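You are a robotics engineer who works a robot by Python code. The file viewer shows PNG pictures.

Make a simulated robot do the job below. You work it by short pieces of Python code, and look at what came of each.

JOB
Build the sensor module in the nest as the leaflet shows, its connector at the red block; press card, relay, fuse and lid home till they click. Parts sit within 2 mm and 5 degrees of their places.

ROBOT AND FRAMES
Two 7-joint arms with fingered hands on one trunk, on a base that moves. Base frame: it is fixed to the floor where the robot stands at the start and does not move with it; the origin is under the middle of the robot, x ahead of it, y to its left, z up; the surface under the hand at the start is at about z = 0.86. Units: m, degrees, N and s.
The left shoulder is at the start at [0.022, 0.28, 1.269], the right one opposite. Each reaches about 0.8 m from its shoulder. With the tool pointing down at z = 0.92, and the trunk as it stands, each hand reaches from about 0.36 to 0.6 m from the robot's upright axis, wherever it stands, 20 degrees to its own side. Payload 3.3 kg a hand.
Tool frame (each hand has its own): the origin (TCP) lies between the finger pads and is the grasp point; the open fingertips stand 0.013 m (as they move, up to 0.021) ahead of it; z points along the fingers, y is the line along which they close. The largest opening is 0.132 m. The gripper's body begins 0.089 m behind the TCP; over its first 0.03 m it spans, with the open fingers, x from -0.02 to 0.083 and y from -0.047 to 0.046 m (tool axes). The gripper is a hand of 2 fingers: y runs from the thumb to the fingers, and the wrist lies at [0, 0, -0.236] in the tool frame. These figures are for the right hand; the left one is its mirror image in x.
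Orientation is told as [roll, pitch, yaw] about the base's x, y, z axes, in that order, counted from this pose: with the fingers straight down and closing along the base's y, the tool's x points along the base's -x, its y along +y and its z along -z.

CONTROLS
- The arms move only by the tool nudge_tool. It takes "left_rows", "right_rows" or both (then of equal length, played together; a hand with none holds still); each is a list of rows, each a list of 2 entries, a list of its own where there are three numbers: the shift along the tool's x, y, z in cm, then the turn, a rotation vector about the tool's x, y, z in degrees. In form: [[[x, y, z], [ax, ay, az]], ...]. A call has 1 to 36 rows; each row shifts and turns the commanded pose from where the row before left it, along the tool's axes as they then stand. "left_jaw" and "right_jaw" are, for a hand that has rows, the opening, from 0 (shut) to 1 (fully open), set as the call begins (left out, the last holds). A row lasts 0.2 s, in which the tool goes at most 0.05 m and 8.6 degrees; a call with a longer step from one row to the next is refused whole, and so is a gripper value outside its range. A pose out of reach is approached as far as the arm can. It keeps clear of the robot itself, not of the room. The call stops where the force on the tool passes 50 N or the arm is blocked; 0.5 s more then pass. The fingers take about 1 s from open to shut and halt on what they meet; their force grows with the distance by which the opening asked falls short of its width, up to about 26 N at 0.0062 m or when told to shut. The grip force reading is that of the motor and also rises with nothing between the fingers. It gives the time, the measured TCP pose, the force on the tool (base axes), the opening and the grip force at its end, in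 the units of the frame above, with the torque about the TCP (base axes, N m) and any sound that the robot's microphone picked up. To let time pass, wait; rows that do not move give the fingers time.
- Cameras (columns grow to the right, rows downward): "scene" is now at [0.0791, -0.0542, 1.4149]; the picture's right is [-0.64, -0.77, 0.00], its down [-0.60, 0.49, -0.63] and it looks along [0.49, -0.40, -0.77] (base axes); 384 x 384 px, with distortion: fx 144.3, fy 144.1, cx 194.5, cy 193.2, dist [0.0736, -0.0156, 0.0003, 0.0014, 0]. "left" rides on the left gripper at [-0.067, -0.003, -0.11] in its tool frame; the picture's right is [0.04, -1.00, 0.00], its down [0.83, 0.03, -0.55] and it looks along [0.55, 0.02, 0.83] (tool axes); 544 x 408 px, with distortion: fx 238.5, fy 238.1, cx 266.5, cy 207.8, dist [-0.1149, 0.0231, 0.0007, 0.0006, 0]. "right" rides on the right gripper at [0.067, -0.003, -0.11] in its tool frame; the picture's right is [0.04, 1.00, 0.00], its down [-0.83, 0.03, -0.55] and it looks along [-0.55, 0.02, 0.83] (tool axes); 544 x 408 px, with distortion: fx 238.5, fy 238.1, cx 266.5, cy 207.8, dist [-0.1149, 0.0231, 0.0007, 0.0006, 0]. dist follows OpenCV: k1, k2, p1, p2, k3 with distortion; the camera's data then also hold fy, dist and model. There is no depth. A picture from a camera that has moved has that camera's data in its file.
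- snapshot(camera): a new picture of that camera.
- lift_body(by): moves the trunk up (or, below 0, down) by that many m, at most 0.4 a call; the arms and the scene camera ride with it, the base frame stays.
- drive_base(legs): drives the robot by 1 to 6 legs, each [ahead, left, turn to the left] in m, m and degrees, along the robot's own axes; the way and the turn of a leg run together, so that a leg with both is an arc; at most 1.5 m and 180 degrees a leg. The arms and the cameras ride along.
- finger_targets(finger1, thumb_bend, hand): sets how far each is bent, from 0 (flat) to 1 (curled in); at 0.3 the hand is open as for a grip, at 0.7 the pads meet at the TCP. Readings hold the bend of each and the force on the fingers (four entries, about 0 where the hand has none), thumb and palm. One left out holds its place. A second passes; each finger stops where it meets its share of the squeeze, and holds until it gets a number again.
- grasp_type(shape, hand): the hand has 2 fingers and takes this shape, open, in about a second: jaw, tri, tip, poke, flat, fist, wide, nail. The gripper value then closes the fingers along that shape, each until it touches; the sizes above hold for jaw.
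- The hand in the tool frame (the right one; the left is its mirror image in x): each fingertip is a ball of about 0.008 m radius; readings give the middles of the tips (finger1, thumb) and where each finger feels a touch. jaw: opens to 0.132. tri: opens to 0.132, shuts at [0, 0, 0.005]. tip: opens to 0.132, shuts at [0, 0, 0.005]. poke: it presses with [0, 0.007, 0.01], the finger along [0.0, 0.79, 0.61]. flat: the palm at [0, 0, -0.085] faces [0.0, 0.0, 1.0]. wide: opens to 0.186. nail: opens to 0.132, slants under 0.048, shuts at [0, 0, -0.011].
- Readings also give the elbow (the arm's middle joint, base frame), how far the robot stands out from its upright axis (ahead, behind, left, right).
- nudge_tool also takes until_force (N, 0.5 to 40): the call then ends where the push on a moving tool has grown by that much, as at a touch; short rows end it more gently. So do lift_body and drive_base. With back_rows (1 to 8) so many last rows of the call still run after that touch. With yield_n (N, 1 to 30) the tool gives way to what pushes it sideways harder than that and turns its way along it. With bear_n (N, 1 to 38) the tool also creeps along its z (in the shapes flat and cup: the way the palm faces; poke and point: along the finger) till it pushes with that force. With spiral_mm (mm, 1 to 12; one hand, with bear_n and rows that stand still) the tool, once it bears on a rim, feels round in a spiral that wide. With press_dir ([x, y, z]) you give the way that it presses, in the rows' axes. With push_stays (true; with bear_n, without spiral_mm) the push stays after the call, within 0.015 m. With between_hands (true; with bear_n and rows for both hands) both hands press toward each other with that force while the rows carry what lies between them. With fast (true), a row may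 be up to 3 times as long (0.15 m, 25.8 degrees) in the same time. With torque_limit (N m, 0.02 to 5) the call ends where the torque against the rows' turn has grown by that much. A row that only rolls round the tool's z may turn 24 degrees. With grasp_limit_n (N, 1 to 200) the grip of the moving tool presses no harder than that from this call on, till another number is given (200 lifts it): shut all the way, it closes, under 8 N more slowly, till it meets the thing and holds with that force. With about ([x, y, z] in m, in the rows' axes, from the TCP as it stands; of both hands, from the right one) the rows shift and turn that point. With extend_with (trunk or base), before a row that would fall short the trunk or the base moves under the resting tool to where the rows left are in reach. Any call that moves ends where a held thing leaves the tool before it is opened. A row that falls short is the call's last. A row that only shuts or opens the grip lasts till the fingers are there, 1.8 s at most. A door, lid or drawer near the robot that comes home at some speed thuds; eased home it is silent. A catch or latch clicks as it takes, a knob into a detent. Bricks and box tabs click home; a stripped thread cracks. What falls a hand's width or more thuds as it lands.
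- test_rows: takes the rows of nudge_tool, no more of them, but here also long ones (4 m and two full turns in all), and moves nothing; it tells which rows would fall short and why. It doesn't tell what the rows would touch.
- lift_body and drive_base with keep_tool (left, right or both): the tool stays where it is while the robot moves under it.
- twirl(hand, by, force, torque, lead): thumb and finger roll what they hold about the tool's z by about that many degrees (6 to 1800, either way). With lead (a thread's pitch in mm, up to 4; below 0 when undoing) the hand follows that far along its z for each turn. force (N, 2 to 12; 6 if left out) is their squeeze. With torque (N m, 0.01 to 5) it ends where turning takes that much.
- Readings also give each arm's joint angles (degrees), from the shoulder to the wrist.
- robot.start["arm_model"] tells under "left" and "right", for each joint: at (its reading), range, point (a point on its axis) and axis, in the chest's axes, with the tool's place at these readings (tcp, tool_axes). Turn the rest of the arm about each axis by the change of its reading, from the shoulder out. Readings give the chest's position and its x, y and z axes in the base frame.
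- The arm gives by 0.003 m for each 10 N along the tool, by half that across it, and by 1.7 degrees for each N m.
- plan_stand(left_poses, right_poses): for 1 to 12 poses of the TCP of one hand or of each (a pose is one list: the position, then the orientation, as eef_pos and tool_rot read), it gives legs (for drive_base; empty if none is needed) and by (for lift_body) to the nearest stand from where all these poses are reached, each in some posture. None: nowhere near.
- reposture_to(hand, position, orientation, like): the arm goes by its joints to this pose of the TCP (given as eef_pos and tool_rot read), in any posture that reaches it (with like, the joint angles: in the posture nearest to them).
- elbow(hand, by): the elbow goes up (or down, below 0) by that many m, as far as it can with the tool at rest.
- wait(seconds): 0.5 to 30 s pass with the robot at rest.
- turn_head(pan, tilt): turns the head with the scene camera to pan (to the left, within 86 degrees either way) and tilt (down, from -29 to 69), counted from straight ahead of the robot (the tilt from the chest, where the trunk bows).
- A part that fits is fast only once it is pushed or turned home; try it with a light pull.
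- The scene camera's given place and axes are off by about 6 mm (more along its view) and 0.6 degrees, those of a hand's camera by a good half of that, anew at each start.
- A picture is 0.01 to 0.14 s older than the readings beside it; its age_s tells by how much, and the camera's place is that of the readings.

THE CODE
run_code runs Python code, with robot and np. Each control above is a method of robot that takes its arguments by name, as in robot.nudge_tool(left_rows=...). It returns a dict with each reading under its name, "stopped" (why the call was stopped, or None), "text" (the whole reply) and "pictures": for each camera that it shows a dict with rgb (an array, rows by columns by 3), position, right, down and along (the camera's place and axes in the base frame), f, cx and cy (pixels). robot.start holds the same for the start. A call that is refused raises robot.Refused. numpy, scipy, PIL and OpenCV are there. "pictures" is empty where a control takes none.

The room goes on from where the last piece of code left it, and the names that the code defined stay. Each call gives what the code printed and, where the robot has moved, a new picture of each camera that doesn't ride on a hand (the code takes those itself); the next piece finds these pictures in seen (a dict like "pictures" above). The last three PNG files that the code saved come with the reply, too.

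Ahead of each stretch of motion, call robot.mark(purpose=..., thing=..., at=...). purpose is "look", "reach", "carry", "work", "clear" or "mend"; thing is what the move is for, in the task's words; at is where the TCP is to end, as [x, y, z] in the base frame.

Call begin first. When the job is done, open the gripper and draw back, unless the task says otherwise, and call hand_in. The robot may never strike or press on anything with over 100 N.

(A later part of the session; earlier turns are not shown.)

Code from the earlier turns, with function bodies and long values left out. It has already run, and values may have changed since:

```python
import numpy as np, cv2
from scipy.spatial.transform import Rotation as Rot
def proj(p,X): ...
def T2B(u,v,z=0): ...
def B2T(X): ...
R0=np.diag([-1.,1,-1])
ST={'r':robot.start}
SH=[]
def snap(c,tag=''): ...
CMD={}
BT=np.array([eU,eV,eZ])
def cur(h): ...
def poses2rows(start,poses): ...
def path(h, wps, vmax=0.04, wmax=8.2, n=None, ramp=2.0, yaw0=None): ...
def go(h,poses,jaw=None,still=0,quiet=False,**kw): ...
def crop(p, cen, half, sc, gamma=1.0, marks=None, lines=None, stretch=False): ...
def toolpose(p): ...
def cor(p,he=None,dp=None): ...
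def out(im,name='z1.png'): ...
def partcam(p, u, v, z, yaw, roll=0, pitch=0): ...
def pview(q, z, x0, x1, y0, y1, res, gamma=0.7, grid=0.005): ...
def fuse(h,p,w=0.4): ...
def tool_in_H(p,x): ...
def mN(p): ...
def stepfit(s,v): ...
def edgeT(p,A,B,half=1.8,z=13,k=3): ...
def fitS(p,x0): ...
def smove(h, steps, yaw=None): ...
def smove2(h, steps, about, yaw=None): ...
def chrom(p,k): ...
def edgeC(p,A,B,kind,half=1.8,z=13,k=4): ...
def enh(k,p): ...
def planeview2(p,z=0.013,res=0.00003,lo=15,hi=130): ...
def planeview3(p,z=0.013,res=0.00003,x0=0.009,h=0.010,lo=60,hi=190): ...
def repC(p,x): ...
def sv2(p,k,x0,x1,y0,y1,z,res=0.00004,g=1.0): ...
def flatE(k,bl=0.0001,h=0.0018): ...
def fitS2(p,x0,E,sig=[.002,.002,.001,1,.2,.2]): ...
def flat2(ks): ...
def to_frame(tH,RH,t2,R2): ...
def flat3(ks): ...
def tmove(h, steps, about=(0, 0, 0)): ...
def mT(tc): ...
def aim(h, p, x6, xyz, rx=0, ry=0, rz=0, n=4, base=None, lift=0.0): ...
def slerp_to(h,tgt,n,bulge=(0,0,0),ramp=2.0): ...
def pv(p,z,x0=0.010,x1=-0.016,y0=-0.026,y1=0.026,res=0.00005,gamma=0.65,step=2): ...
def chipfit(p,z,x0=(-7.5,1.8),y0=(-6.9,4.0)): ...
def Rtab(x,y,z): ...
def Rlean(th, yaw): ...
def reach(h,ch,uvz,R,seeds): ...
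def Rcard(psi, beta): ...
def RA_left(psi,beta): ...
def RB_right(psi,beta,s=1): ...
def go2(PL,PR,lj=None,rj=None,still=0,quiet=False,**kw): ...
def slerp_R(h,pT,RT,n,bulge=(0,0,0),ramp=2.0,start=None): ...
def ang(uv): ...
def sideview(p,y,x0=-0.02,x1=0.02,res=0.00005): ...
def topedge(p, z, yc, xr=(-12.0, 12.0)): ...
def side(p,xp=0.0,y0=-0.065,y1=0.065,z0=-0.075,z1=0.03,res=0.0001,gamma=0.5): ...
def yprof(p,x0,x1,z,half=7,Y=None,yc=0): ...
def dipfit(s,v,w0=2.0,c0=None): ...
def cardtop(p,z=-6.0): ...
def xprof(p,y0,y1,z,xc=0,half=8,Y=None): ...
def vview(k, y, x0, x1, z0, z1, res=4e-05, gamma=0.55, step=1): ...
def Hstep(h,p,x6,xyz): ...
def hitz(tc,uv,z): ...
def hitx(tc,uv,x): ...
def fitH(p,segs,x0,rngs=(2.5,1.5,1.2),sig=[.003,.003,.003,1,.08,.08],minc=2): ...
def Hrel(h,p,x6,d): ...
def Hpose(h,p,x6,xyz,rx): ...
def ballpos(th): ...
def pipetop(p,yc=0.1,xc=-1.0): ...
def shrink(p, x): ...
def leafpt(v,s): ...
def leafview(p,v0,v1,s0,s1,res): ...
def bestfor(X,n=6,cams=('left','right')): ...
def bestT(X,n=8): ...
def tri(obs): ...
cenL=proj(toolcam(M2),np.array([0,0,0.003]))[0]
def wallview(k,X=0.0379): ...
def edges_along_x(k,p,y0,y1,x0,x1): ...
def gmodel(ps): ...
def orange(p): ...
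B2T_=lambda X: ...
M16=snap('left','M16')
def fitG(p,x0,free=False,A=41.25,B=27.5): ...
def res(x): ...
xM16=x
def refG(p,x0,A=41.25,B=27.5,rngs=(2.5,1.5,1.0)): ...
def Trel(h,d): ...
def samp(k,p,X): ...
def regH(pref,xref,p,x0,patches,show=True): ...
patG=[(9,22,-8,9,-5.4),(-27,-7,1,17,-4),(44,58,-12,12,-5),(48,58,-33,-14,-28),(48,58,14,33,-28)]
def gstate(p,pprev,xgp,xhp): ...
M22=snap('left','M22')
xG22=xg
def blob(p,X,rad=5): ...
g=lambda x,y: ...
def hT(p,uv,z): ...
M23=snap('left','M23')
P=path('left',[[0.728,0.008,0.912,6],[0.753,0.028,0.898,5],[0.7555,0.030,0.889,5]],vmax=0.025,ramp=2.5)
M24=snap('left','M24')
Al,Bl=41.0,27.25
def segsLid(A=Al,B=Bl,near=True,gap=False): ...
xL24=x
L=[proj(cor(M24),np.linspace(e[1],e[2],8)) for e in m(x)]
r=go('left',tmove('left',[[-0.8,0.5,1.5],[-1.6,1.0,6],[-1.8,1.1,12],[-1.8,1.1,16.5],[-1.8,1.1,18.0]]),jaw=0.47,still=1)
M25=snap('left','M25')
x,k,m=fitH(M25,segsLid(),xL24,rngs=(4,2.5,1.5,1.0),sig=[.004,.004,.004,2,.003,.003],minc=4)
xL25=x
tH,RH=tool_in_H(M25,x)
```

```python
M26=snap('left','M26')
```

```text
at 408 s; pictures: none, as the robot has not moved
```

```python
out(crop(M26,(272,204),(272,204),2.0,0.8)[0],'z1.png')
print(xL25, cur('left'), M26['tips'])
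print(ST['r']['text'])
```

```text
[0.75599259 0.03045833 0.8680422  4.81851117 0.00008662 0.00068024] [ 0.75715652  0.03056445  0.8714392  -0.04266739 -0.12554365  4.93841583] [[-0.0004  0.0391 -0.0015]
 [-0.0001 -0.0395 -0.0021]]
time_s: 407.5
left_eef_pos: [0.7375, -0.1735, 0.8708]
left_tool_rot: [0.1, 0.2, -10.6]
left_force: [-0.4, 0.5, 0.5]
left_moment: [0.01, 0.03, 0.0]
left_width: 0.0624
left_finger_force: 0.0
left_shape: nail
left_bend: [0.52, 0.4]
left_finger forces: [0.1, 0.0, 0.1, 0.0, 0.0, 0.0]
left_fingertips: [[-0.0004, 0.0391, -0.0015], [-0.0001, -0.0395, -0.0021]]
left_joint angles: [84.0, 69.2, -130.3, 33.3, -57.7, 35.7, -140.7]
left_elbow: [0.5331, -0.1235, 1.2341]
right_eef_pos: [-0.1698, -0.5546, 1.0684]
right_tool_rot: [-0.4, -0.2, -79.8]
right_force: [0.7, -0.5, 0.1]
right_moment: [0.0, 0.03, -0.01]
right_width: 0.0324
right_finger_force: 0.0
right_shape: jaw
right_bend: [0.6, 0.6]
right_finger forces: [0.0, 0.0, 0.0, 0.0, 0.1, 0.0]
right_fingertips: [[-0.0003, 0.0244, 0.0046], [-0.0003, -0.0251, 0.0054]]
right_joint angles: [118.3, 33.9, -104.3, 110.3, -83.8, 21.5, 80.2]
right_elbow: [-0.3704, -0.49, 1.3824]
left joints allow a turn about the tool's z of: [40.0, -320.0]
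trunk travel left (down, up): [-0.55, 0.211]
robot x, y, heading: [-0.0332, -0.1357, -74.0]
stands out: [0.411, 0.311, 0.816, 0.482]
chest position: [-0.0275, -0.1395, 1.2676]
chest axes: [[0.2716, -0.9623, -0.0138], [0.9624, 0.2716, -0.0019], [0.0056, -0.0127, 0.9999]]
head pan, tilt: [25.1, 48.1]
at 408 s; pictures: z1.png
```

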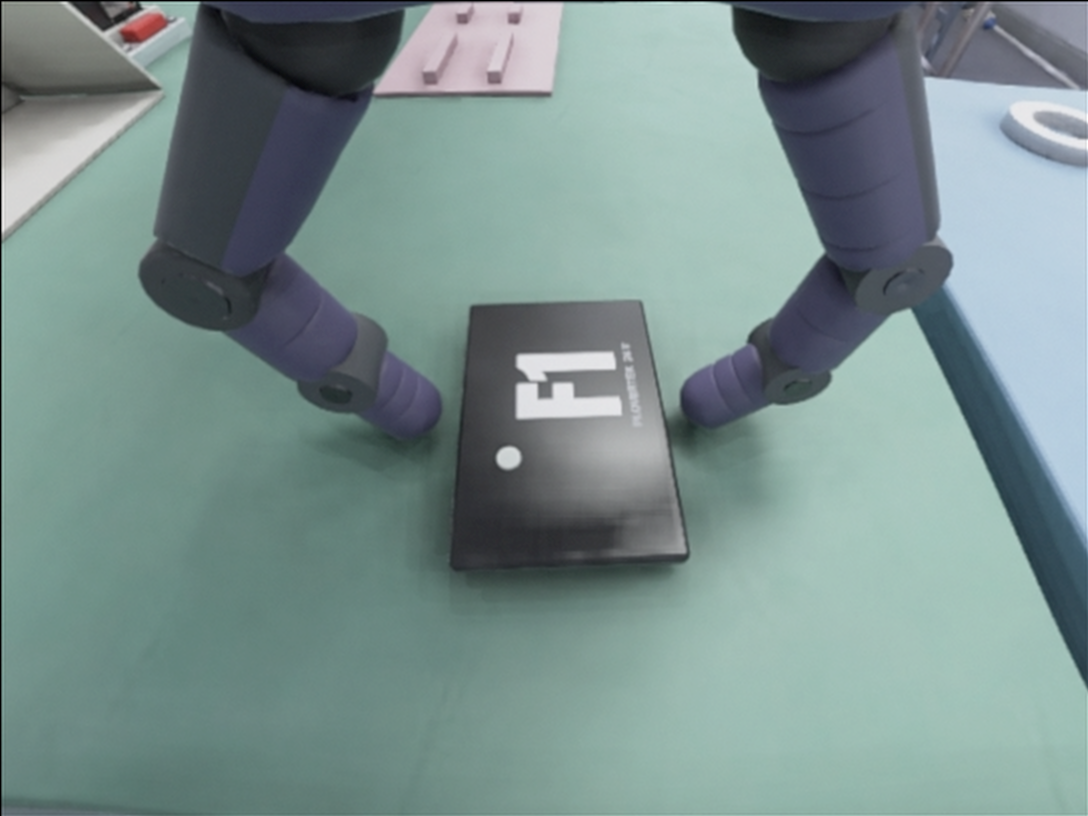

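```python
fuse('left',M26)
tgt=cur('left');
robot.mark(purpose='reach',thing='lid',at=T2B(tgt[0],tgt[1],0.864).round(4).tolist())
steps=[[0,0,z] for z in (0.3,0.8,1.6,2.6,3.6,4.5,5.3,6.1,6.8,7.5,8.2,8.9,9.5)]
r=go('left',tmove('left',steps),jaw=0.445,until_force=4)
print(r['left_fingertips'],r['left_finger forces'])
M27=snap('left','M27')
out(crop(M27,cenL,(130,100),4.0,0.7)[0],'z1.png')
```

```text
act [0.7568, 0.0306, 0.871, 0.0191, 0.0326, 4.8926] diff [-0.3, 0.0, -0.4, 0.1, 0.2, -0.0]
t=410.6 stop=stopped in row 13 (left hand): the force on the tool changed by as much as was asked; the commanded pose now lies on the row's line, as far along as the tool got
 left T[0.7577 0.0305 0.8649] rpy[0.  0.1 4.9] F[-0.8  0.7  3.5] M[-0.06  0.   -0.02] w=0.0568 g=0.3 q=[  82.   68. -130.   32.  -56.   37. -140.]
  left_touch: [[0.0, 0.034, 0.0053], [0.0004, -0.0345, 0.0049]]
  left joints allow a turn about the tool's z of: [40.0, -320.0]
  stopped in row 13 (left hand): the force on the tool changed by as much as was asked; the commanded pose now lies on the row's line, as far along as the tool got
  cmd [0.7577 0.0305 0.8649 0.     0.1    4.9   ]
[[0.0001, 0.0359, -0.0044], [-0.0001, -0.036, -0.0051]] [0.6, 0.1, 0.0, 0.0, 2.5, 0.1]
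at 411 s; pictures: scene, z1.png
```

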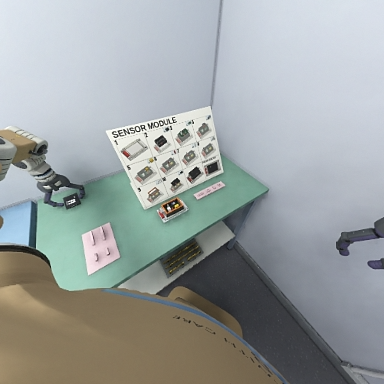

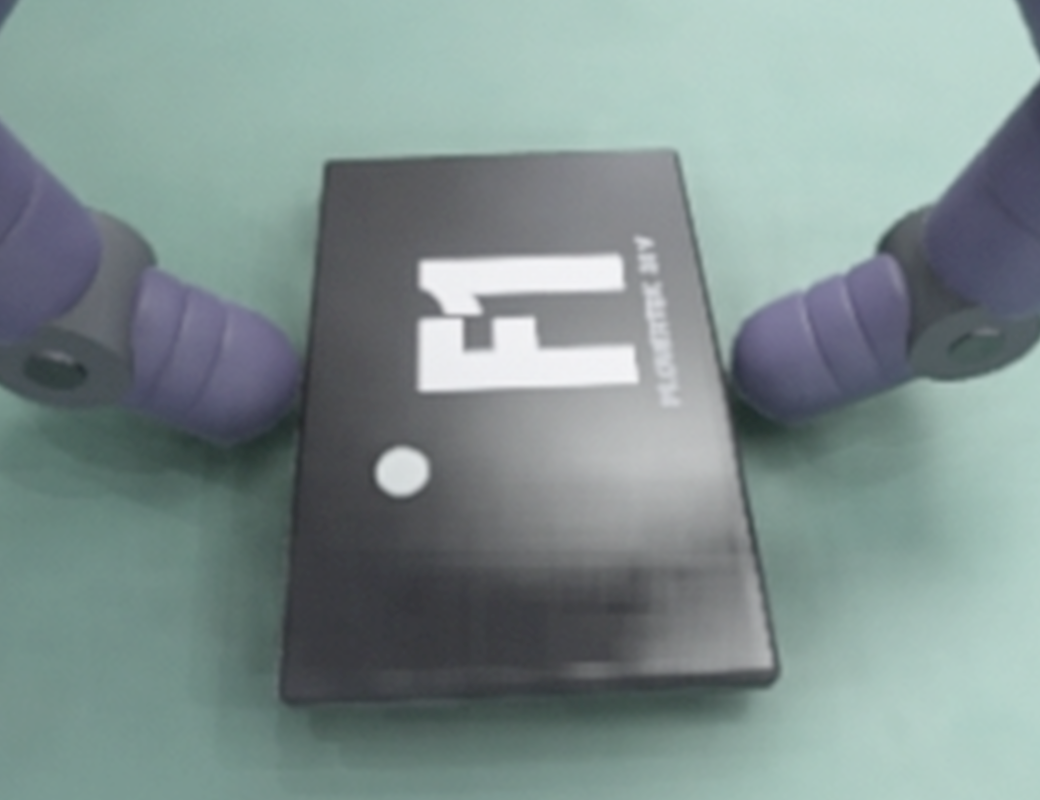

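```python
r=go('left',[],jaw=0.0,still=4,grasp_limit_n=5,bear_n=4)
print(r['left_fingertips'],r['left_finger forces'],r.get('left_touch'))
M28=snap('left','M28')
out(crop(M28,cenL,(130,100),4.0,0.7)[0],'z1.png')
```

```text
t=411.7 stop=None
 left T[0.7571 0.0301 0.8614] rpy[-0.1  0.1  5. ] F[ 0.8 -0.3  1.5] M[-0.05 -0.02  0.01] w=0.0542 g=5.0 q=[  81.   69. -130.   32.  -55.   37. -139.]
  left_mean force: [-0.28, -0.17, 0.87]
  left_touch: [[0.0008, 0.027, -0.0051], [-0.0004, -0.0287, -0.0041]]
  right_mean force: [0.17, -0.04, 0.21]
  left joints allow a turn about the tool's z of: [40.0, -320.0]
  cmd [ 0.7571  0.0301  0.8614 -0.1     0.1     5.    ]
[[0.0006, 0.0333, -0.0058], [0.0001, -0.0352, -0.0065]] [3.4, 0.0, 0.0, 0.0, 4.2, 0.0] [[0.0008, 0.027, -0.0051], [-0.0004, -0.0287, -0.0041]]
at 412 s; pictures: scene, z1.png
```

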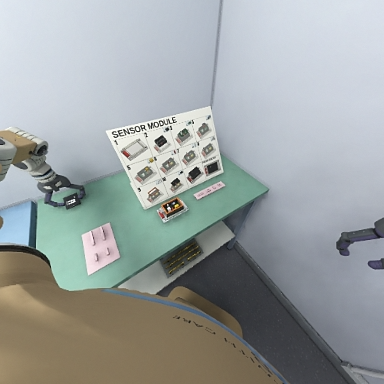

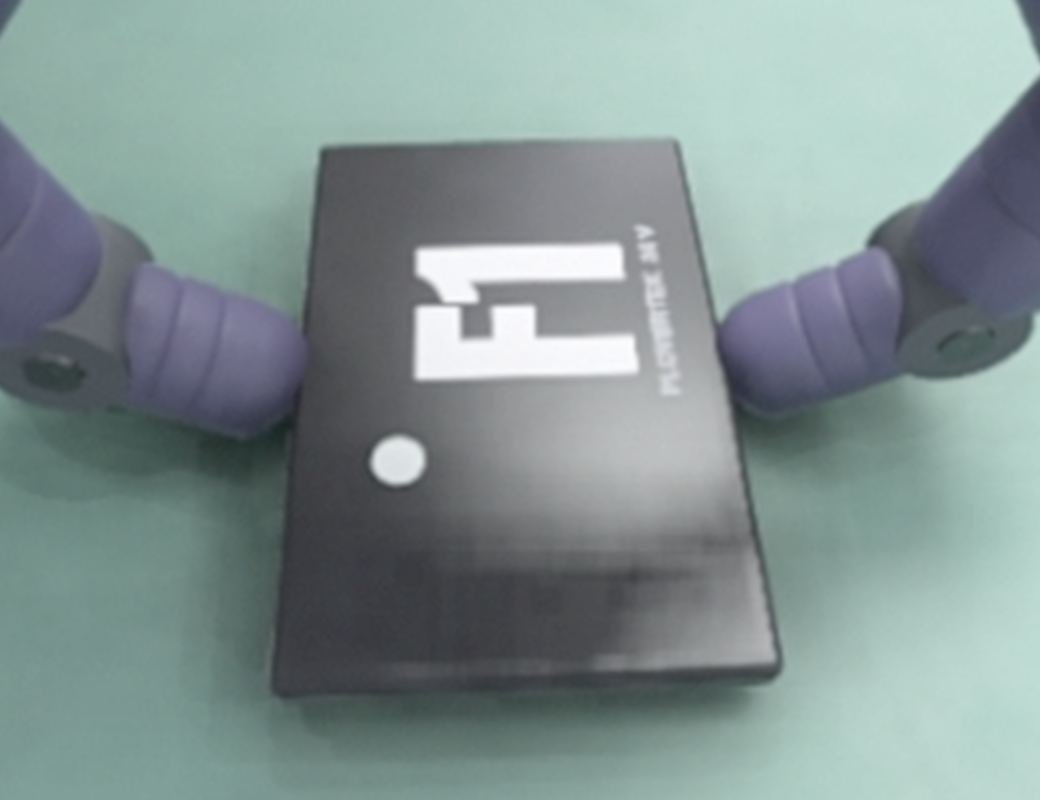

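```python
c=cur('left')
robot.mark(purpose='carry',thing='lid',at=T2B(0.456,-0.3335,0.93).round(4).tolist())
r=go('left',tmove('left',[[0,0,-z] for z in (2,5,10,17,24,30)]))
print(r['left_fingertips'],r['left_finger forces'],r.get('left_touch'))
M29=snap('left','M29')
out(crop(M29,cenL,(130,100),4.0,0.7)[0],'z1.png')
```

```text
t=413.4 stop=None
 left T[0.7584 0.0312 0.8921] rpy[0.  0.1 5. ] F[ 0.5 -0.2  0.3] M[ 0.01 -0.02 -0.01] w=0.0541 g=4.5 q=[  90.   71. -131.   35.  -63.   33. -144.]
  left_touch: [[0.0, 0.0269, -0.0062], [-0.0004, -0.028, -0.0077]]
  left joints allow a turn about the tool's z of: [30.0, -330.0]
  cmd [ 0.7571  0.0302  0.8914 -0.1     0.1     5.    ]
[[0.0006, 0.0333, -0.0058], [0.0001, -0.0352, -0.0065]] [3.1, 0.0, 0.0, 0.0, 3.1, 0.0] [[0.0, 0.0269, -0.0062], [-0.0004, -0.028, -0.0077]]
at 413 s; pictures: scene, z1.png
```

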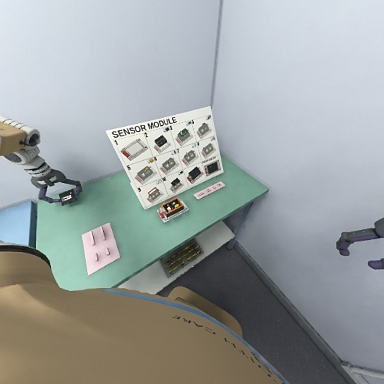

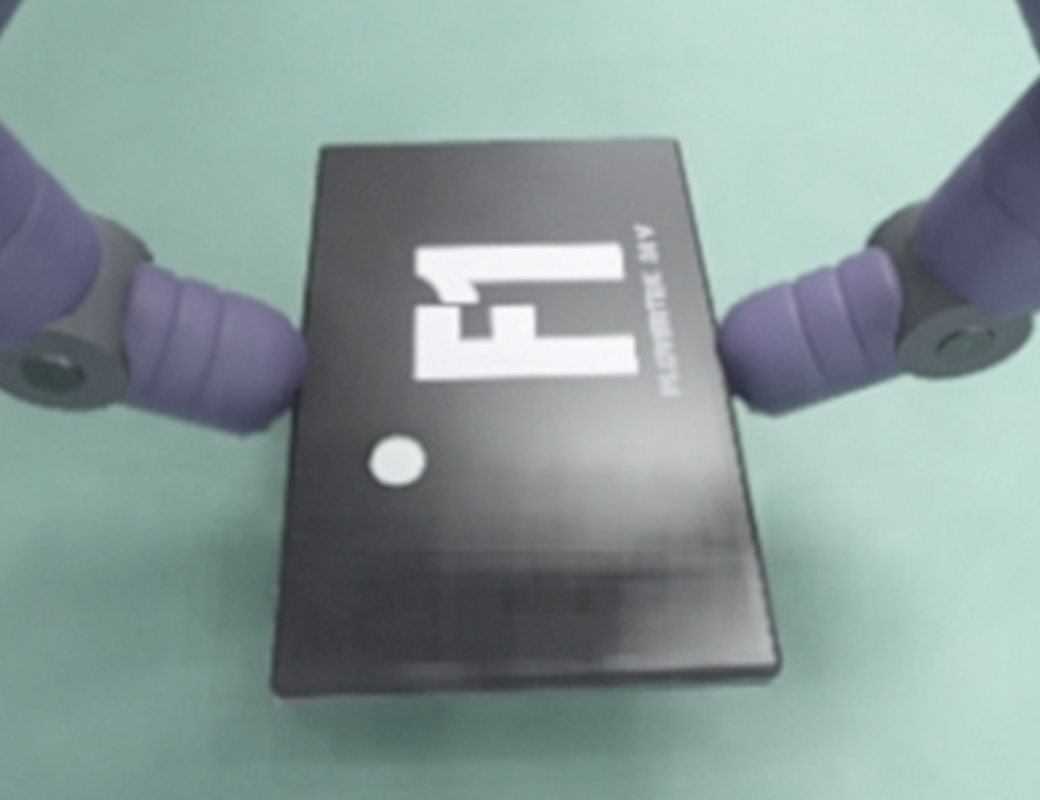

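```python
def lidfit(p,zt=-0.0065,x0=None):
    t,R=toolpose(p);T=B2T(t+R@np.array([0,-0.0005,zt]));yaw=Rot.from_matrix(BT@R@R0.T).as_euler('xyz',degrees=True)[2]
    x,k,m=fitH(p,segsLid(gap=True),[T[0],T[1],T[2],yaw] if x0 is None else x0)
    tH,RH=tool_in_H(p,x)
    print('lid in tool',(-RH.T@tH*1000).round(2),'rot',Rot.from_matrix(RH@R0.T).as_euler('xyz',degrees=True).round(2))
    return x,k,m
xL29,k,m=lidfit(M29)
xL28,k,m=lidfit(M28)
print(Al,Bl)
fuse('left',M29)
wps=[[0.735,0.015,0.915,10],[0.66,-0.04,0.935,27],[0.51,-0.13,0.95,58],[0.462,-0.25,0.95,82],[0.456,-0.3335,0.935,90.6]]
P=path('left',wps,vmax=0.032,wmax=6.5)
print(len(P))
rows=poses2rows(CMD['left'],P)
print(robot.test_rows(left_rows=rows)['text'])
for q in P: print(B2T(q[0]).round(3),Rot.from_matrix(BT@q[1]@R0.T).as_euler('xyz',degrees=True)[2].round(1))
```

```text
fit u=0.7572(0.0001) v=0.0303(0.0001) z=0.8973(0.0001) yaw=5.0893(0.0963) roll=-0.1020(0.2181) pitch=-0.1818(0.1314) medres 0.13 n=120
lid in tool [-0.15 -1.15 -6.3 ] rot [ 0.06  0.23 -0.14]
fit u=0.7567(0.0001) v=0.0301(0.0001) z=0.8691(0.0001) yaw=5.1716(0.0984) roll=-0.0696(0.1792) pitch=-0.3602(0.1326) medres 0.14 n=112
lid in tool [-0.13 -1.07 -6.25] rot [ 0.02  0.33 -0.2 ]
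41.0 27.25
  act [0.7575, 0.0309, 0.8915, -0.0533, 0.0842, 4.9855] diff [0.3, 0.7, 0.1, 0.0, -0.0, -0.0]
19
every row is in reach
left fingertips at the last pose, as now bent (base frame): [[0.318, -0.434, 0.94], [0.383, -0.452, 0.941]]
[0.753 0.028 0.897] 5.9
[0.739 0.018 0.912] 9.1
[0.716 0.001 0.923] 14.4
[ 0.691 -0.018  0.929] 20.0
[ 0.667 -0.035  0.934] 25.5
[ 0.641 -0.052  0.938] 31.0
[ 0.613 -0.066  0.941] 36.1
[ 0.585 -0.079  0.945] 41.1
[ 0.558 -0.093  0.947] 46.3
[ 0.532 -0.109  0.949] 51.9
[ 0.51 -0.13  0.95] 58.0
[ 0.494 -0.155  0.95 ] 64.3
[ 0.48  -0.183  0.95 ] 70.4
[ 0.47  -0.212  0.95 ] 76.0
[ 0.463 -0.243  0.95 ] 81.0
[ 0.459 -0.273  0.948] 84.9
[ 0.457 -0.303  0.942] 88.2
[ 0.456 -0.326  0.937] 90.1
[ 0.456 -0.333  0.935] 90.6
at 413 s; pictures: scene
```

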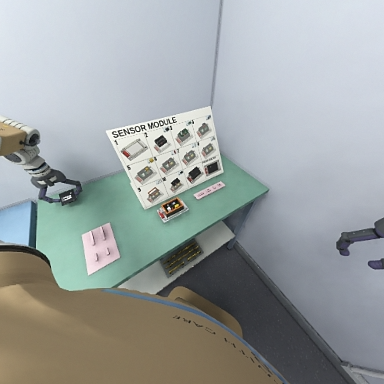

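```python
print(len(SH))
for i,p in enumerate(SH):
    if p['cam']!='scene':
        print(i,p['cam'],p['tag'],B2T(p['tcp']).round(3).tolist(),end=' | ')
    else: print(i,'scene',p['tag'],end=' | ')
out(crop(M22,cenL,(130,100),4.0,0.7)[0],'z1.png')
out(crop(M16,cenL,(130,100),4.0,0.7)[0],'z2.png')
```

```text
212
0 left A0 [0.217, -0.406, 1.196] | 1 scene A0 | 2 left A1 [0.449, -0.219, 1.114] | 3 left A2 [0.665, -0.125, 0.969] | 4 left  [0.665, -0.125, 0.969] | 5 left A3 [0.695, -0.135, 0.892] | 6 left A4 [0.694, -0.132, 0.892] | 7 left A4 [0.694, -0.132, 0.892] | 8 left A5 [0.441, -0.331, 0.921] | 9 left A6 [0.443, -0.333, 0.902] | 10 left A7 [0.443, -0.333, 0.902] | 11 left A8 [0.466, -0.142, 0.948] | 12 left A9 [0.44, -0.036, 0.949] | 13 left B1 [0.436, -0.022, 0.897] | 14 left B2 [0.437, -0.02, 0.893] | 15 left B3 [0.439, -0.019, 0.895] | 16 left B3b [0.439, -0.019, 0.895] | 17 left B4 [0.453, -0.018, 0.889] | 18 left B5 [0.453, -0.018, 0.888] | 19 left B6 [0.453, -0.028, 0.93] | 20 left B7 [0.459, -0.317, 0.937] | 21 left B8 [0.459, -0.318, 0.911] | 22 left B9 [0.458, -0.318, 0.904] | 23 left B10 [0.458, -0.317, 0.934] | 24 right C0 [0.356, -0.508, 1.107] | 25 left CL [0.456, -0.011, 0.933] | 26 right C1 [0.452, -0.497, 0.984] | 27 right C2 [0.469, -0.499, 0.901] | 28 right C3 [0.468, -0.496, 0.903] | 29 right C4 [0.466, -0.492, 0.89] | 30 right C5 [0.468, -0.493, 0.892] | 31 right C6 [0.468, -0.493, 0.892] | 32 right C7 [0.467, -0.494, 0.891] | 33 right C8 [0.467, -0.494, 0.891] | 34 right C9 [0.467, -0.493, 0.913] | 35 right C10 [0.467, -0.493, 0.913] | 36 right C11 [0.467, -0.493, 0.913] | 37 right D1 [0.475, -0.343, 0.917] | 38 right D2 [0.473, -0.342, 0.914] | 39 right D3 [0.473, -0.342, 0.914] | 40 right E0 [0.443, -0.342, 0.937] | 41 right E1 [0.443, -0.342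, 0.937] | 42 right E2 [0.443, -0.34, 0.912] | 43 right E3 [0.442, -0.337, 0.902] | 44 right E4 [0.442, -0.338, 0.903] | 45 right E5 [0.442, -0.338, 0.96] | 46 right E6 [0.456, -0.492, 0.925] | 47 scene S1 | 48 right E7 [0.455, -0.493, 0.896] | 49 right E8 [0.455, -0.493, 0.893] | 50 right E9 [0.456, -0.494, 0.892] | 51 right E10 [0.455, -0.494, 0.892] | 52 right E11 [0.458, -0.494, 0.891] | 53 right E12 [0.456, -0.494, 0.895] | 54 right E12b [0.456, -0.494, 0.895] | 55 right E12b [0.456, -0.494, 0.895] | 56 right E12b [0.456, -0.494, 0.895] | 57 right E12b [0.456, -0.494, 0.895] | 58 right E12b [0.456, -0.494, 0.895] | 59 right E13 [0.456, -0.496, 0.895] | 60 right E14 [0.457, -0.496, 0.891] | 61 right E15 [0.457, -0.496, 0.891] | 62 right E15b [0.457, -0.496, 0.891] | 63 scene S2 | 64 right E16 [0.457, -0.498, 0.892] | 65 right E16b [0.457, -0.498, 0.892] | 66 right E17 [0.46, -0.494, 0.893] | 67 right E18 [0.46, -0.494, 0.893] | 68 scene S3 | 69 right E19 [0.449, -0.493, 0.901] | 70 right E20 [0.449, -0.493, 0.901] | 71 right E20 [0.449, -0.493, 0.901] | 72 right E20 [0.449, -0.493, 0.901] | 73 right F1 [0.49, -0.497, 0.945] | 74 right F2 [0.503, -0.501, 0.884] | 75 right F3 [0.501, -0.501, 0.879] | 76 right F4 [0.5, -0.502, 0.879] | 77 right F5 [0.502, -0.503, 0.879] | 78 right F6 [0.501, -0.501, 0.877] | 79 right F7 [0.497, -0.498, 0.889] | 80 scene now | 81 right G1 [0.499, -0.491, 0.88] | 82 right G2 [0.502, -0.49, 0.876] | 83 right G3 [0.501, -0.49, 0.878] | 84 right G4 [0.499, -0.49, 0.874] | 85 right G5 [0.499, -0.49, 0.874] | 86 right G6 [0.499, -0.49, 0.874] | 87 right G7 [0.5, -0.49, 0.897] | 88 right G8 [0.494, -0.49, 0.922] | 89 right G9 [0.494, -0.49, 0.922] | 90 right G10 [0.466, -0.492, 0.948] | 91 scene drop | 92 right H1 [0.501, -0.377, 0.932] | 93 right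 H2 [0.506, -0.373, 0.867] | 94 right H3 [0.507, -0.372, 0.856] | 95 right H4 [0.507, -0.37, 0.856] | 96 right H5 [0.507, -0.37, 0.855] | 97 right H6 [0.507, -0.37, 0.857] | 98 right H7 [0.508, -0.372, 0.864] | 99 right H8 [0.508, -0.372, 0.864] | 100 right H9 [0.508, -0.372, 0.866] | 101 right H10 [0.507, -0.368, 0.856] | 102 right H11 [0.508, -0.368, 0.854] | 103 right H12 [0.508, -0.368, 0.855] | 104 right H13 [0.507, -0.367, 0.86] | 105 left L1 [0.456, -0.012, 0.934] | 106 right H14 [0.506, -0.37, 0.857] | 107 right H15 [0.4, -0.128, 0.861] | 108 right H16 [0.4, -0.129, 0.869] | 109 left L2 [0.396, -0.129, 0.868] | 110 right H17 [0.424, -0.176, 0.906] | 111 left L3 [0.401, -0.129, 0.856] | 112 right H18 [0.424, -0.176, 0.907] | 113 left L4 [0.401, -0.13, 0.856] | 114 left L5 [0.399, -0.129, 0.896] | 115 right H19 [0.405, -0.131, 0.907] | 116 left L6 [0.399, -0.129, 0.896] | 117 right H20 [0.402, -0.13, 0.904] | 118 right J1 [0.466, -0.492, 0.903] | 119 right J2 [0.467, -0.493, 0.892] | 120 right J3 [0.467, -0.494, 0.887] | 121 right J4 [0.466, -0.492, 0.915] | 122 right J5 [0.467, -0.492, 0.885] | 123 right J6 [0.468, -0.492, 0.881] | 124 right J7 [0.467, -0.493, 0.879] | 125 right J8 [0.465, -0.493, 0.881] | 126 right J9 [0.465, -0.493, 0.881] | 127 right J10 [0.465, -0.494, 0.885] | 128 right J11 [0.465, -0.494, 0.885] | 129 right J12 [0.472, -0.345, 0.912] | 130 right J13 [0.47, -0.346, 0.905] | 131 right J14 [0.471, -0.347, 0.9] | 132 right J15 [0.469, -0.347, 0.914] | 133 right J16 [0.47, -0.345, 0.901] | 134 right J17 [0.471, -0.345, 0.899] | 135 right J18 [0.472, -0.343, 0.898] | 136 right J19 [0.47, -0.345, 0.911] | 137 right K1 [0.467, -0.54, 0.885] | 138 right K2 [0.466, -0.543, 0.884] | 139 right K3 [0.467, -0.544, 0.882] | 140 right K4 [0.466, -0.542, 0.883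] | 141 right K5 [0.467, -0.543, 0.891] | 142 right K6 [0.446, -0.351, 0.914] | 143 right K7 [0.45, -0.351, 0.904] | 144 right K8 [0.448, -0.352, 0.899] | 145 right K9 [0.447, -0.352, 0.908] | 146 right K10 [0.449, -0.349, 0.898] | 147 right K11 [0.467, -0.579, 0.89] | 148 right K12 [0.467, -0.579, 0.882] | 149 right K13 [0.468, -0.58, 0.882] | 150 right K14 [0.467, -0.581, 0.886] | 151 right K15 [0.466, -0.581, 0.886] | 152 right K16 [0.445, -0.33, 0.911] | 153 right K17 [0.447, -0.33, 0.902] | 154 right K18 [0.448, -0.328, 0.901] | 155 right K19 [0.447, -0.328, 0.901] | 156 right K20 [0.448, -0.33, 0.902] | 157 right K21 [0.458, -0.329, 0.902] | 158 right K22 [0.457, -0.33, 0.899] | 159 right K23 [0.452, -0.33, 0.931] | 160 right K24 [0.453, -0.331, 0.919] | 161 right K25 [0.453, -0.331, 0.919] | 162 right K26 [0.449, -0.331, 0.925] | 163 right K27 [0.449, -0.331, 0.925] | 164 scene  | 165 right K28 [0.449, -0.331, 0.925] | 166 right K29 [0.437, -0.331, 0.906] | 167 right K30 [0.453, -0.331, 0.934] | 168 right K31 [0.452, -0.33, 0.931] | 169 right K32 [0.449, -0.33, 0.913] | 170 right K33 [0.468, -0.617, 0.908] | 171 right K34 [0.466, -0.616, 0.893] | 172 right K35 [0.466, -0.616, 0.894] | 173 right K36 [0.466, -0.616, 0.894] | 174 right K37 [0.467, -0.615, 0.894] | 175 right K38 [0.464, -0.616, 0.909] | 176 right K39 [0.469, -0.318, 0.929] | 177 right K40 [0.471, -0.321, 0.918] | 178 right K41 [0.47, -0.32, 0.917] | 179 right K42 [0.47, -0.318, 0.915] | 180 right K43 [0.471, -0.319, 0.939] | 181 scene  | 182 left M1 [0.526, 0.067, 0.934] | 183 left M2 [0.604, 0.112, 0.887] | 184 left M3 [0.605, 0.114, 0.875] | 185 left M4 [0.604, 0.115, 0.874] | 186 left M5 [0.605, 0.115, 0.882] | 187 left M6 [0.458, -0.292, 0.925] | 188 left M7 [0.458, -0.292, 0.922] | 189 left M8 [0.457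, -0.294, 0.918] | 190 left M9 [0.456, -0.293, 0.905] | 191 left M10 [0.457, -0.292, 0.925] | 192 left M11 [0.51, -0.033, 0.89] | 193 left M12 [0.512, -0.033, 0.876] | 194 left M13 [0.511, -0.032, 0.873] | 195 left M14 [0.51, -0.032, 0.885] | 196 left M15 [0.51, -0.032, 0.885] | 197 left M16 [0.456, -0.337, 0.911] | 198 left M17 [0.457, -0.33, 0.906] | 199 left M18 [0.457, -0.332, 0.906] | 200 left M19 [0.457, -0.332, 0.904] | 201 left M20 [0.456, -0.331, 0.902] | 202 left M21 [0.456, -0.333, 0.899] | 203 left M22 [0.456, -0.334, 0.939] | 204 scene  | 205 left M23 [0.652, -0.046, 0.921] | 206 left M24 [0.756, 0.028, 0.889] | 207 left M25 [0.757, 0.03, 0.871] | 208 left M26 [0.757, 0.03, 0.871] | 209 left M27 [0.758, 0.03, 0.865] | 210 left M28 [0.757, 0.03, 0.861] | 211 left M29 [0.758, 0.031, 0.892] |
at 413 s; pictures: z1.png, z2.png
```

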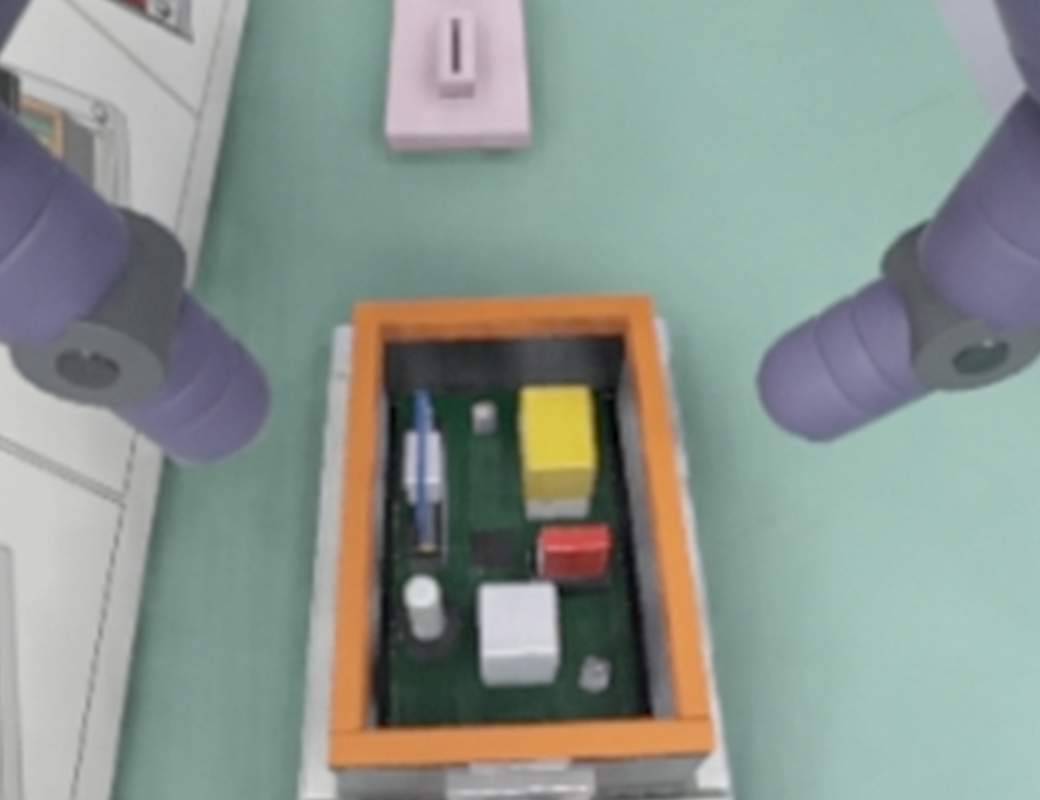

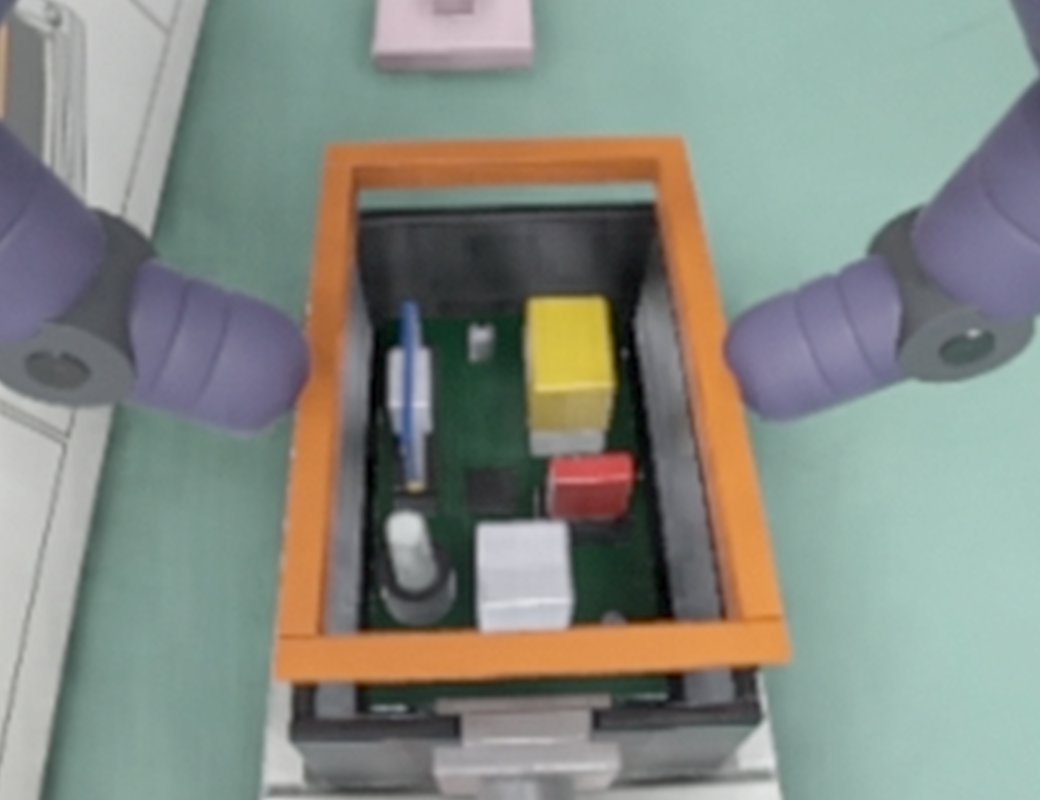

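```python
wps=[[0.735,0.015,0.915,10],[0.66,-0.04,0.935,27],[0.51,-0.13,0.95,58],[0.462,-0.25,0.95,82],[0.4555,-0.3325,0.926,90.7]]
P=path('left',wps,vmax=0.030,wmax=6.2,ramp=2.5)
print(len(P))
robot.mark(purpose='carry',thing='lid',at=T2B(0.456,-0.3335,0.904).round(4).tolist())
r=go('left',P)
print(r['left_fingertips'],r['left_finger forces'],r.get('left_touch'))
M30=snap('left','M30')
out(crop(M30,(cenL[0],cenL[1]-35),(130,115),4.0,0.7)[0],'z1.png')
```

```text
20
t=418.5 stop=None
 left T[ 0.4558 -0.3331  0.9244] rpy[-0.3 -0.1 90.4] F[-0.  -0.3 -0.4] M[-0.04 -0.   -0.01] w=0.0534 g=4.8 q=[ 105.   33. -124.  100.  -63.    7.   34.]
  left_touch: [[0.0004, 0.027, -0.0069], [-0.0001, -0.0277, -0.0079]]
  left joints allow a turn about the tool's z of: [210.0, -140.0]
  cmd [ 0.4555 -0.3325  0.926   0.      0.     90.7   ]
[[0.0002, 0.0331, -0.0074], [-0.0009, -0.0335, -0.0081]] [3.4, 0.0, 0.0, 0.0, 3.4, 0.0] [[0.0004, 0.027, -0.0069], [-0.0001, -0.0277, -0.0079]]
at 418 s; pictures: scene, z1.png
```

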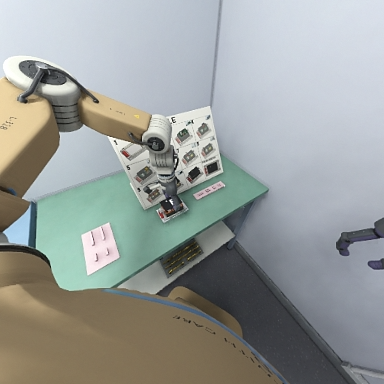

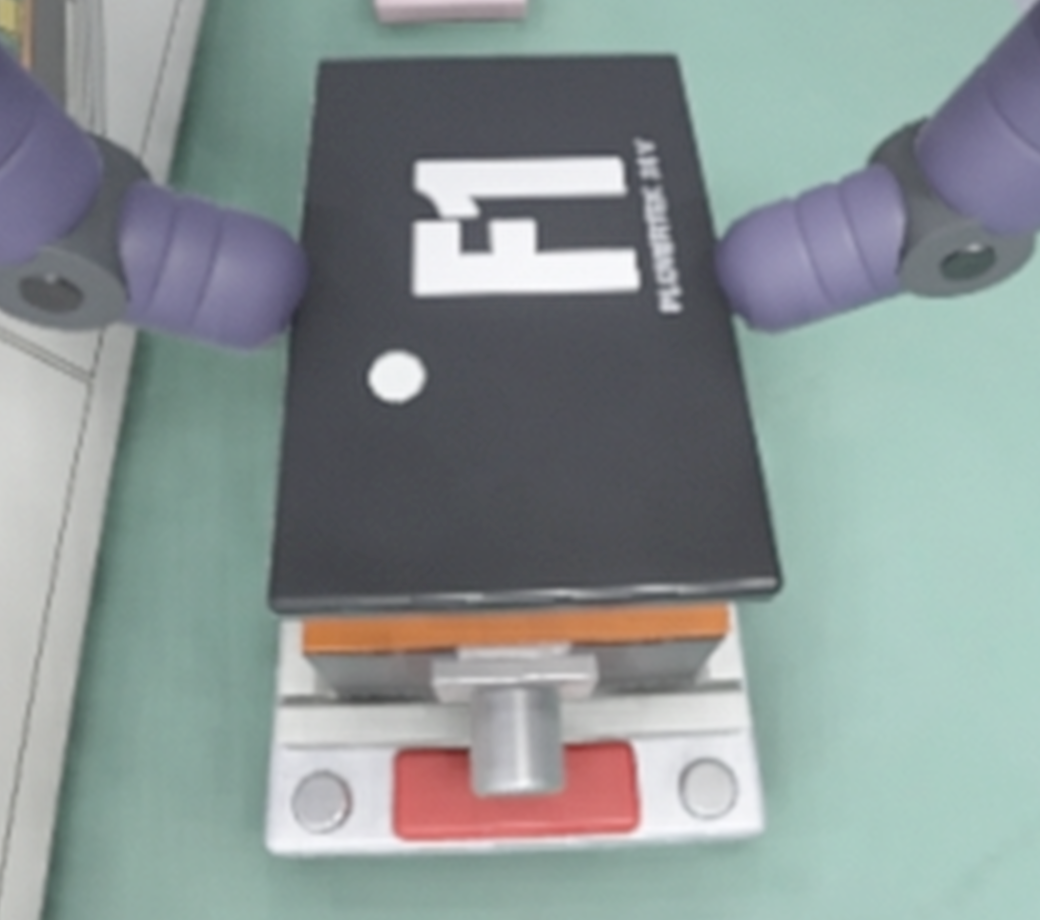

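```python
print(patG, xM16.round(4), xG22.round(4))
xL30,k,m=lidfit(M30)
xa=regH(M16,xM16,M30,xM16,patG[2:])
patN=[(35.5,44,-30,-16,0),(35.5,44,16,30,0)]+[(a,b,c,d,z-1.4) for a,b,c,d,z in patG[2:]]
xb=regH(M22,xG22,M30,xG22,patN)
xc=regH(M22,xG22,M30,xG22,[(37,44,-30,-16,0),(37,44,16,30,0),(37,44,-12,12,0)])
def rel(xL,xG):
    a=np.radians(xG[3]);d=(xL[:3]-xG[:3])*1000
    return np.array([d[0]*np.cos(a)+d[1]*np.sin(a),-d[0]*np.sin(a)+d[1]*np.cos(a),d[2],xL[3]-xG[3],xL[4],xL[5]]).round(2)
for x in (xa,xb,xc): print(rel(xL30,x))
out(crop(M22,(cenL[0],cenL[1]-35),(130,115),4.0,0.7)[0],'z1.png')
```

```text
[(9, 22, -8, 9, -5.4), (-27, -7, 1, 17, -4), (44, 58, -12, 12, -5), (48, 58, -33, -14, -28), (48, 58, 14, 33, -28)] [ 0.4569 -0.3322  0.9048 90.5268 -0.      0.0001] [ 0.4557 -0.3344  0.9069 90.5157 -0.1329 -0.0388]
fit u=0.4565(0.0001) v=-0.3323(0.0001) z=0.9310(0.0001) yaw=90.7411(0.0828) roll=-1.0587(0.3022) pitch=0.0699(0.1047) medres 0.07 n=126
lid in tool [-0.29 -1.22 -7.05] rot [ 0.77 -0.14 -0.21]
reg [ 0.4577 -0.3333  0.9057 90.7425] ncc 0.97
reg [ 0.4576 -0.3339  0.9054 90.8751] ncc 0.905
reg [ 0.4574 -0.334   0.9056 90.6612] ncc 0.894
[ 1.01  1.19 25.21 -0.   -1.06  0.07]
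[ 1.63  1.03 25.58 -0.13 -1.06  0.07]
[ 1.66  0.83 25.39  0.08 -1.06  0.07]
at 418 s; pictures: z1.png
```

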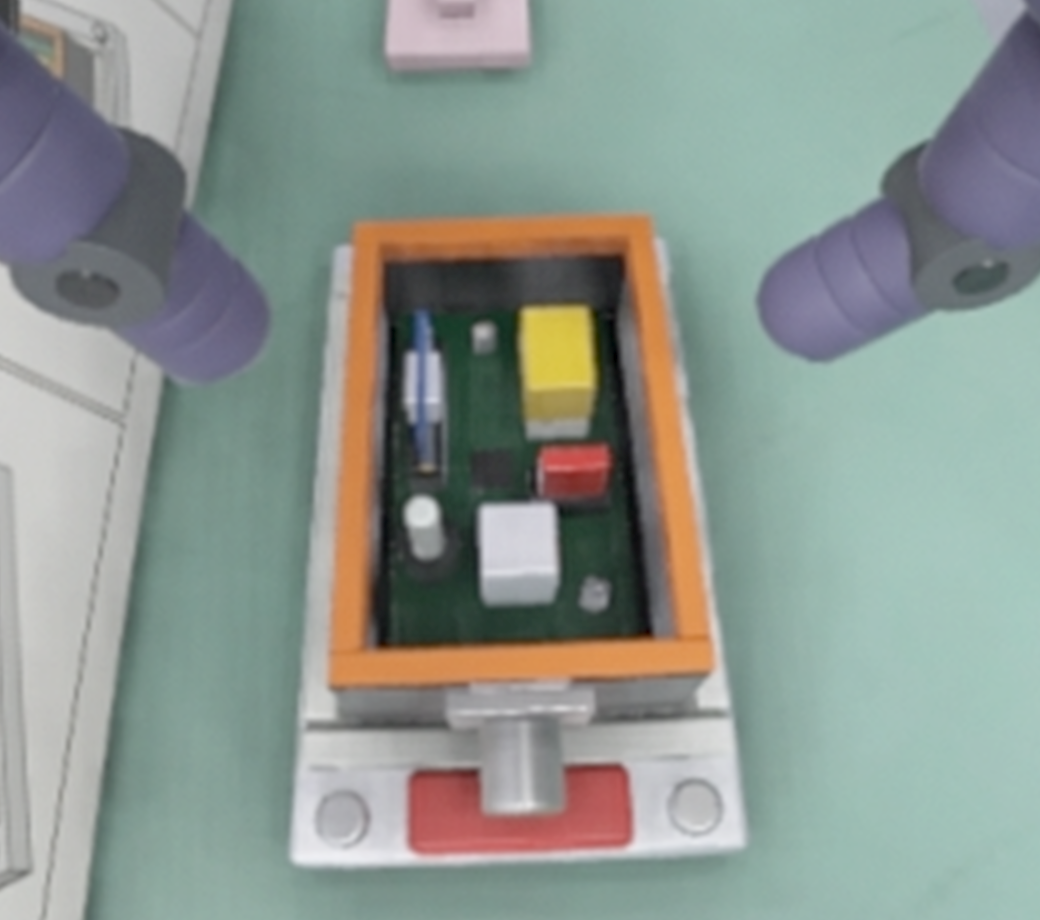

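```python
fuse('left',M30,w=0.2)
c=cur('left');print(c)
# housing x = +v, housing y = -u
tg=[c[0]+0.0010,c[1]-0.0012,c[2]-0.0135,0,0,0]
Rn=CMD['left'][1]
dR=Rot.from_rotvec(np.radians(0.6)*T2B(0,1,0)).as_matrix()
P=[]
p0=CMD['left'][0]
for f,g in ((0.6,0.2),(1,0.55),(1,0.85),(1,1)):
    P.append((p0+BT.T@np.array([0.0010*f,-0.0012*f,-0.0135*g]),Rot.from_rotvec(np.radians(0.6*f)*T2B(0,1,0)).as_matrix()@Rn))
r=go('left',P)
M31=snap('left','M31')
xL31,k,m=lidfit(M31)
xa=regH(M16,xM16,M31,xM16,patG[2:])
xb=regH(M22,xG22,M31,xG22,[(40,44,-30,-16,0),(40,44,16,30,0)]+patN[2:])
for x in (xa,xb): print(rel(xL31,x))
out(crop(M31,(cenL[0],cenL[1]-35),(130,115),4.0,0.7)[0],'z1.png')
```

```text
act [0.4556, -0.3328, 0.9245, -0.2362, -0.0699, 90.5136] diff [0.1, -0.3, -1.5, -0.2, -0.1, -0.2]
[ 0.45555884 -0.33278556  0.92451888 -0.23623977 -0.06989805 90.51360977]
t=419.5 stop=None
 left T[ 0.4559 -0.3335  0.9114] rpy[ 0.4  0.  90.5] F[-0.1  0.7 -0.2] M[-0.02  0.03 -0.01] w=0.0534 g=4.8 q=[ 103.   33. -124.   98.  -62.    7.   32.]
  left_touch: [[0.0, 0.0266, -0.0072], [-0.0002, -0.0281, -0.0083]]
  left joints allow a turn about the tool's z of: [210.0, -140.0]
  cmd [ 0.4566 -0.334   0.911   0.3637 -0.0753 90.5128]
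fit u=0.4557(0.0001) v=-0.3331(0.0001) z=0.9184(0.0001) yaw=90.7776(0.0834) roll=-0.2449(0.3116) pitch=0.2566(0.1243) medres 0.07 n=126
lid in tool [-0.21 -1.21 -6.97] rot [ 0.63 -0.16 -0.22]
reg [ 0.4566 -0.3335  0.9062 90.797 ] ncc 0.968
reg [ 0.4563 -0.3344  0.9048 90.7621] ncc 0.931
[ 0.36  0.93 12.2  -0.02 -0.24  0.26]
[ 1.28  0.66 13.61  0.02 -0.24  0.26]
at 420 s; pictures: scene, z1.png
```

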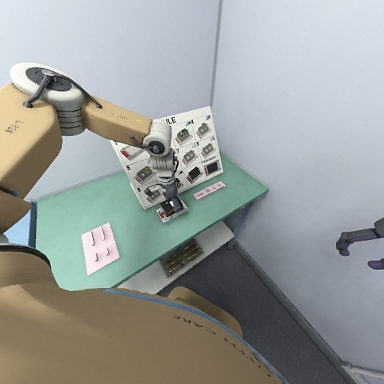

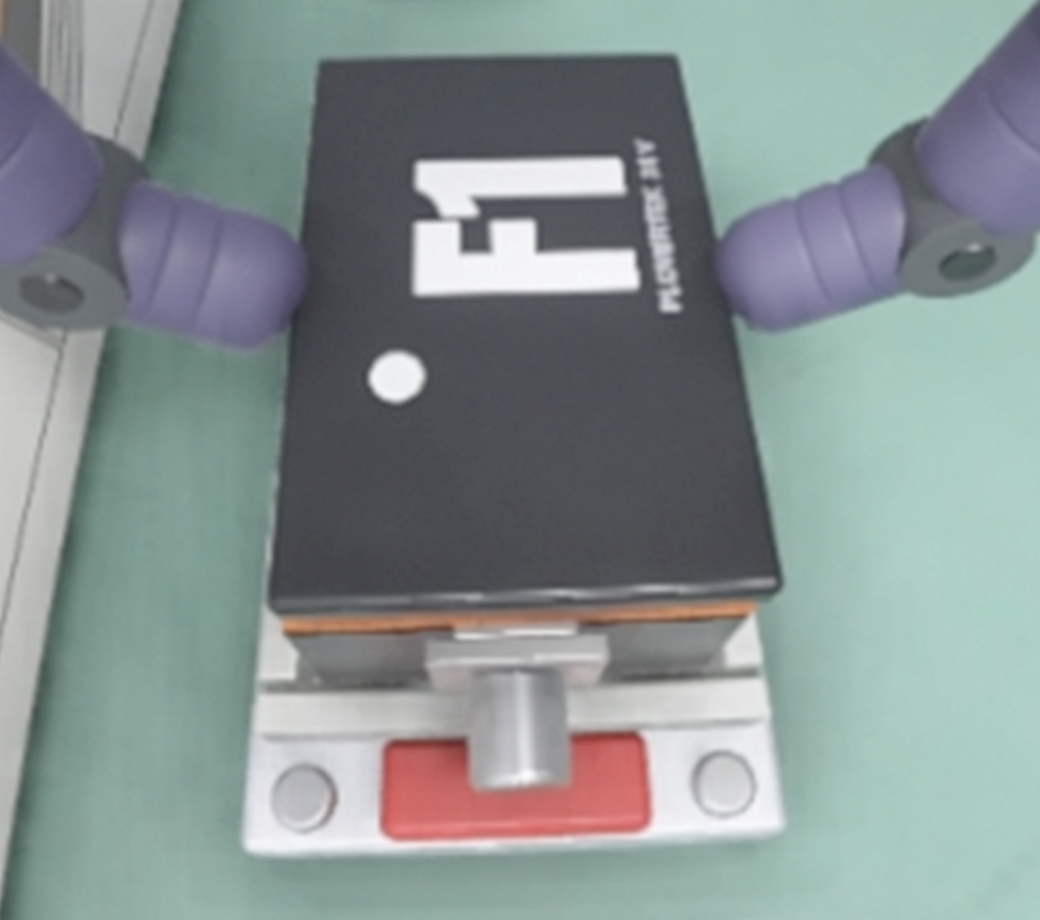

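```python
ims=[]
for z in (-0.003,-0.011,-0.013):
    ims.append(pview(k,z,0.034,0.048,-0.033,0.033,0.00008,0.7,0.002).transpose(1,0,2)[::-1][:, ::1].copy() if False else cv2.rotate(pview(k,z,0.034,0.048,-0.033,0.033,0.00006,0.7,0.002),cv2.ROTATE_90_COUNTERCLOCKWISE))
k22=partcam(M22,*xG22)
ims.append(cv2.rotate(pview(k22,0,0.034,0.048,-0.033,0.033,0.00006,0.7,0.002),cv2.ROTATE_90_COUNTERCLOCKWISE))
out(np.vstack(ims),'z1.png')
def orange_ext(k,p,z,xs):
    ys=np.arange(-33,33,0.1);o=[]
    for x in xs:
        X=np.c_[np.full(ys.size,x),ys,np.full(ys.size,z)]/1000
        v=samp(k,p,X);s=v[:,0]-v[:,2];th=0.5*np.median(s[(abs(ys)>14)&(abs(ys)<24)]);i=np.where(s>th)[0]
        o.append((x,round(ys[i[0]],1),round(ys[i[-1]],1),round(th)))
    return o
for z in (-11,-12,-13): print(z,orange_ext(k,M31,z,[39,39.5,40,40.5]))
print(orange_ext(k22,M22,0,[38,39,40,41]))
```

```text
-11 [(39, np.float64(-28.0), np.float64(26.8), 18), (39.5, np.float64(-27.9), np.float64(26.8), 36), (40, np.float64(-27.8), np.float64(26.7), 43), (40.5, np.float64(-27.7), np.float64(26.5), 34)]
-12 [(39, np.float64(-28.2), np.float64(27.1), 28), (39.5, np.float64(-28.1), np.float64(27.0), 41), (40, np.float64(-28.0), np.float64(26.9), 40), (40.5, np.float64(-27.9), np.float64(26.7), 25)]
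-13 [(39, np.float64(-28.3), np.float64(27.4), 36), (39.5, np.float64(-28.2), np.float64(27.3), 43), (40, np.float64(-28.1), np.float64(27.1), 33), (40.5, np.float64(-28.0), np.float64(26.9), 16)]
[(38, np.float64(-27.3), np.float64(27.6), 76), (39, np.float64(-27.3), np.float64(27.5), 78), (40, np.float64(-27.3), np.float64(27.5), 75), (41, np.float64(-27.3), np.float64(27.3), 53)]
at 420 s; pictures: z1.png
```

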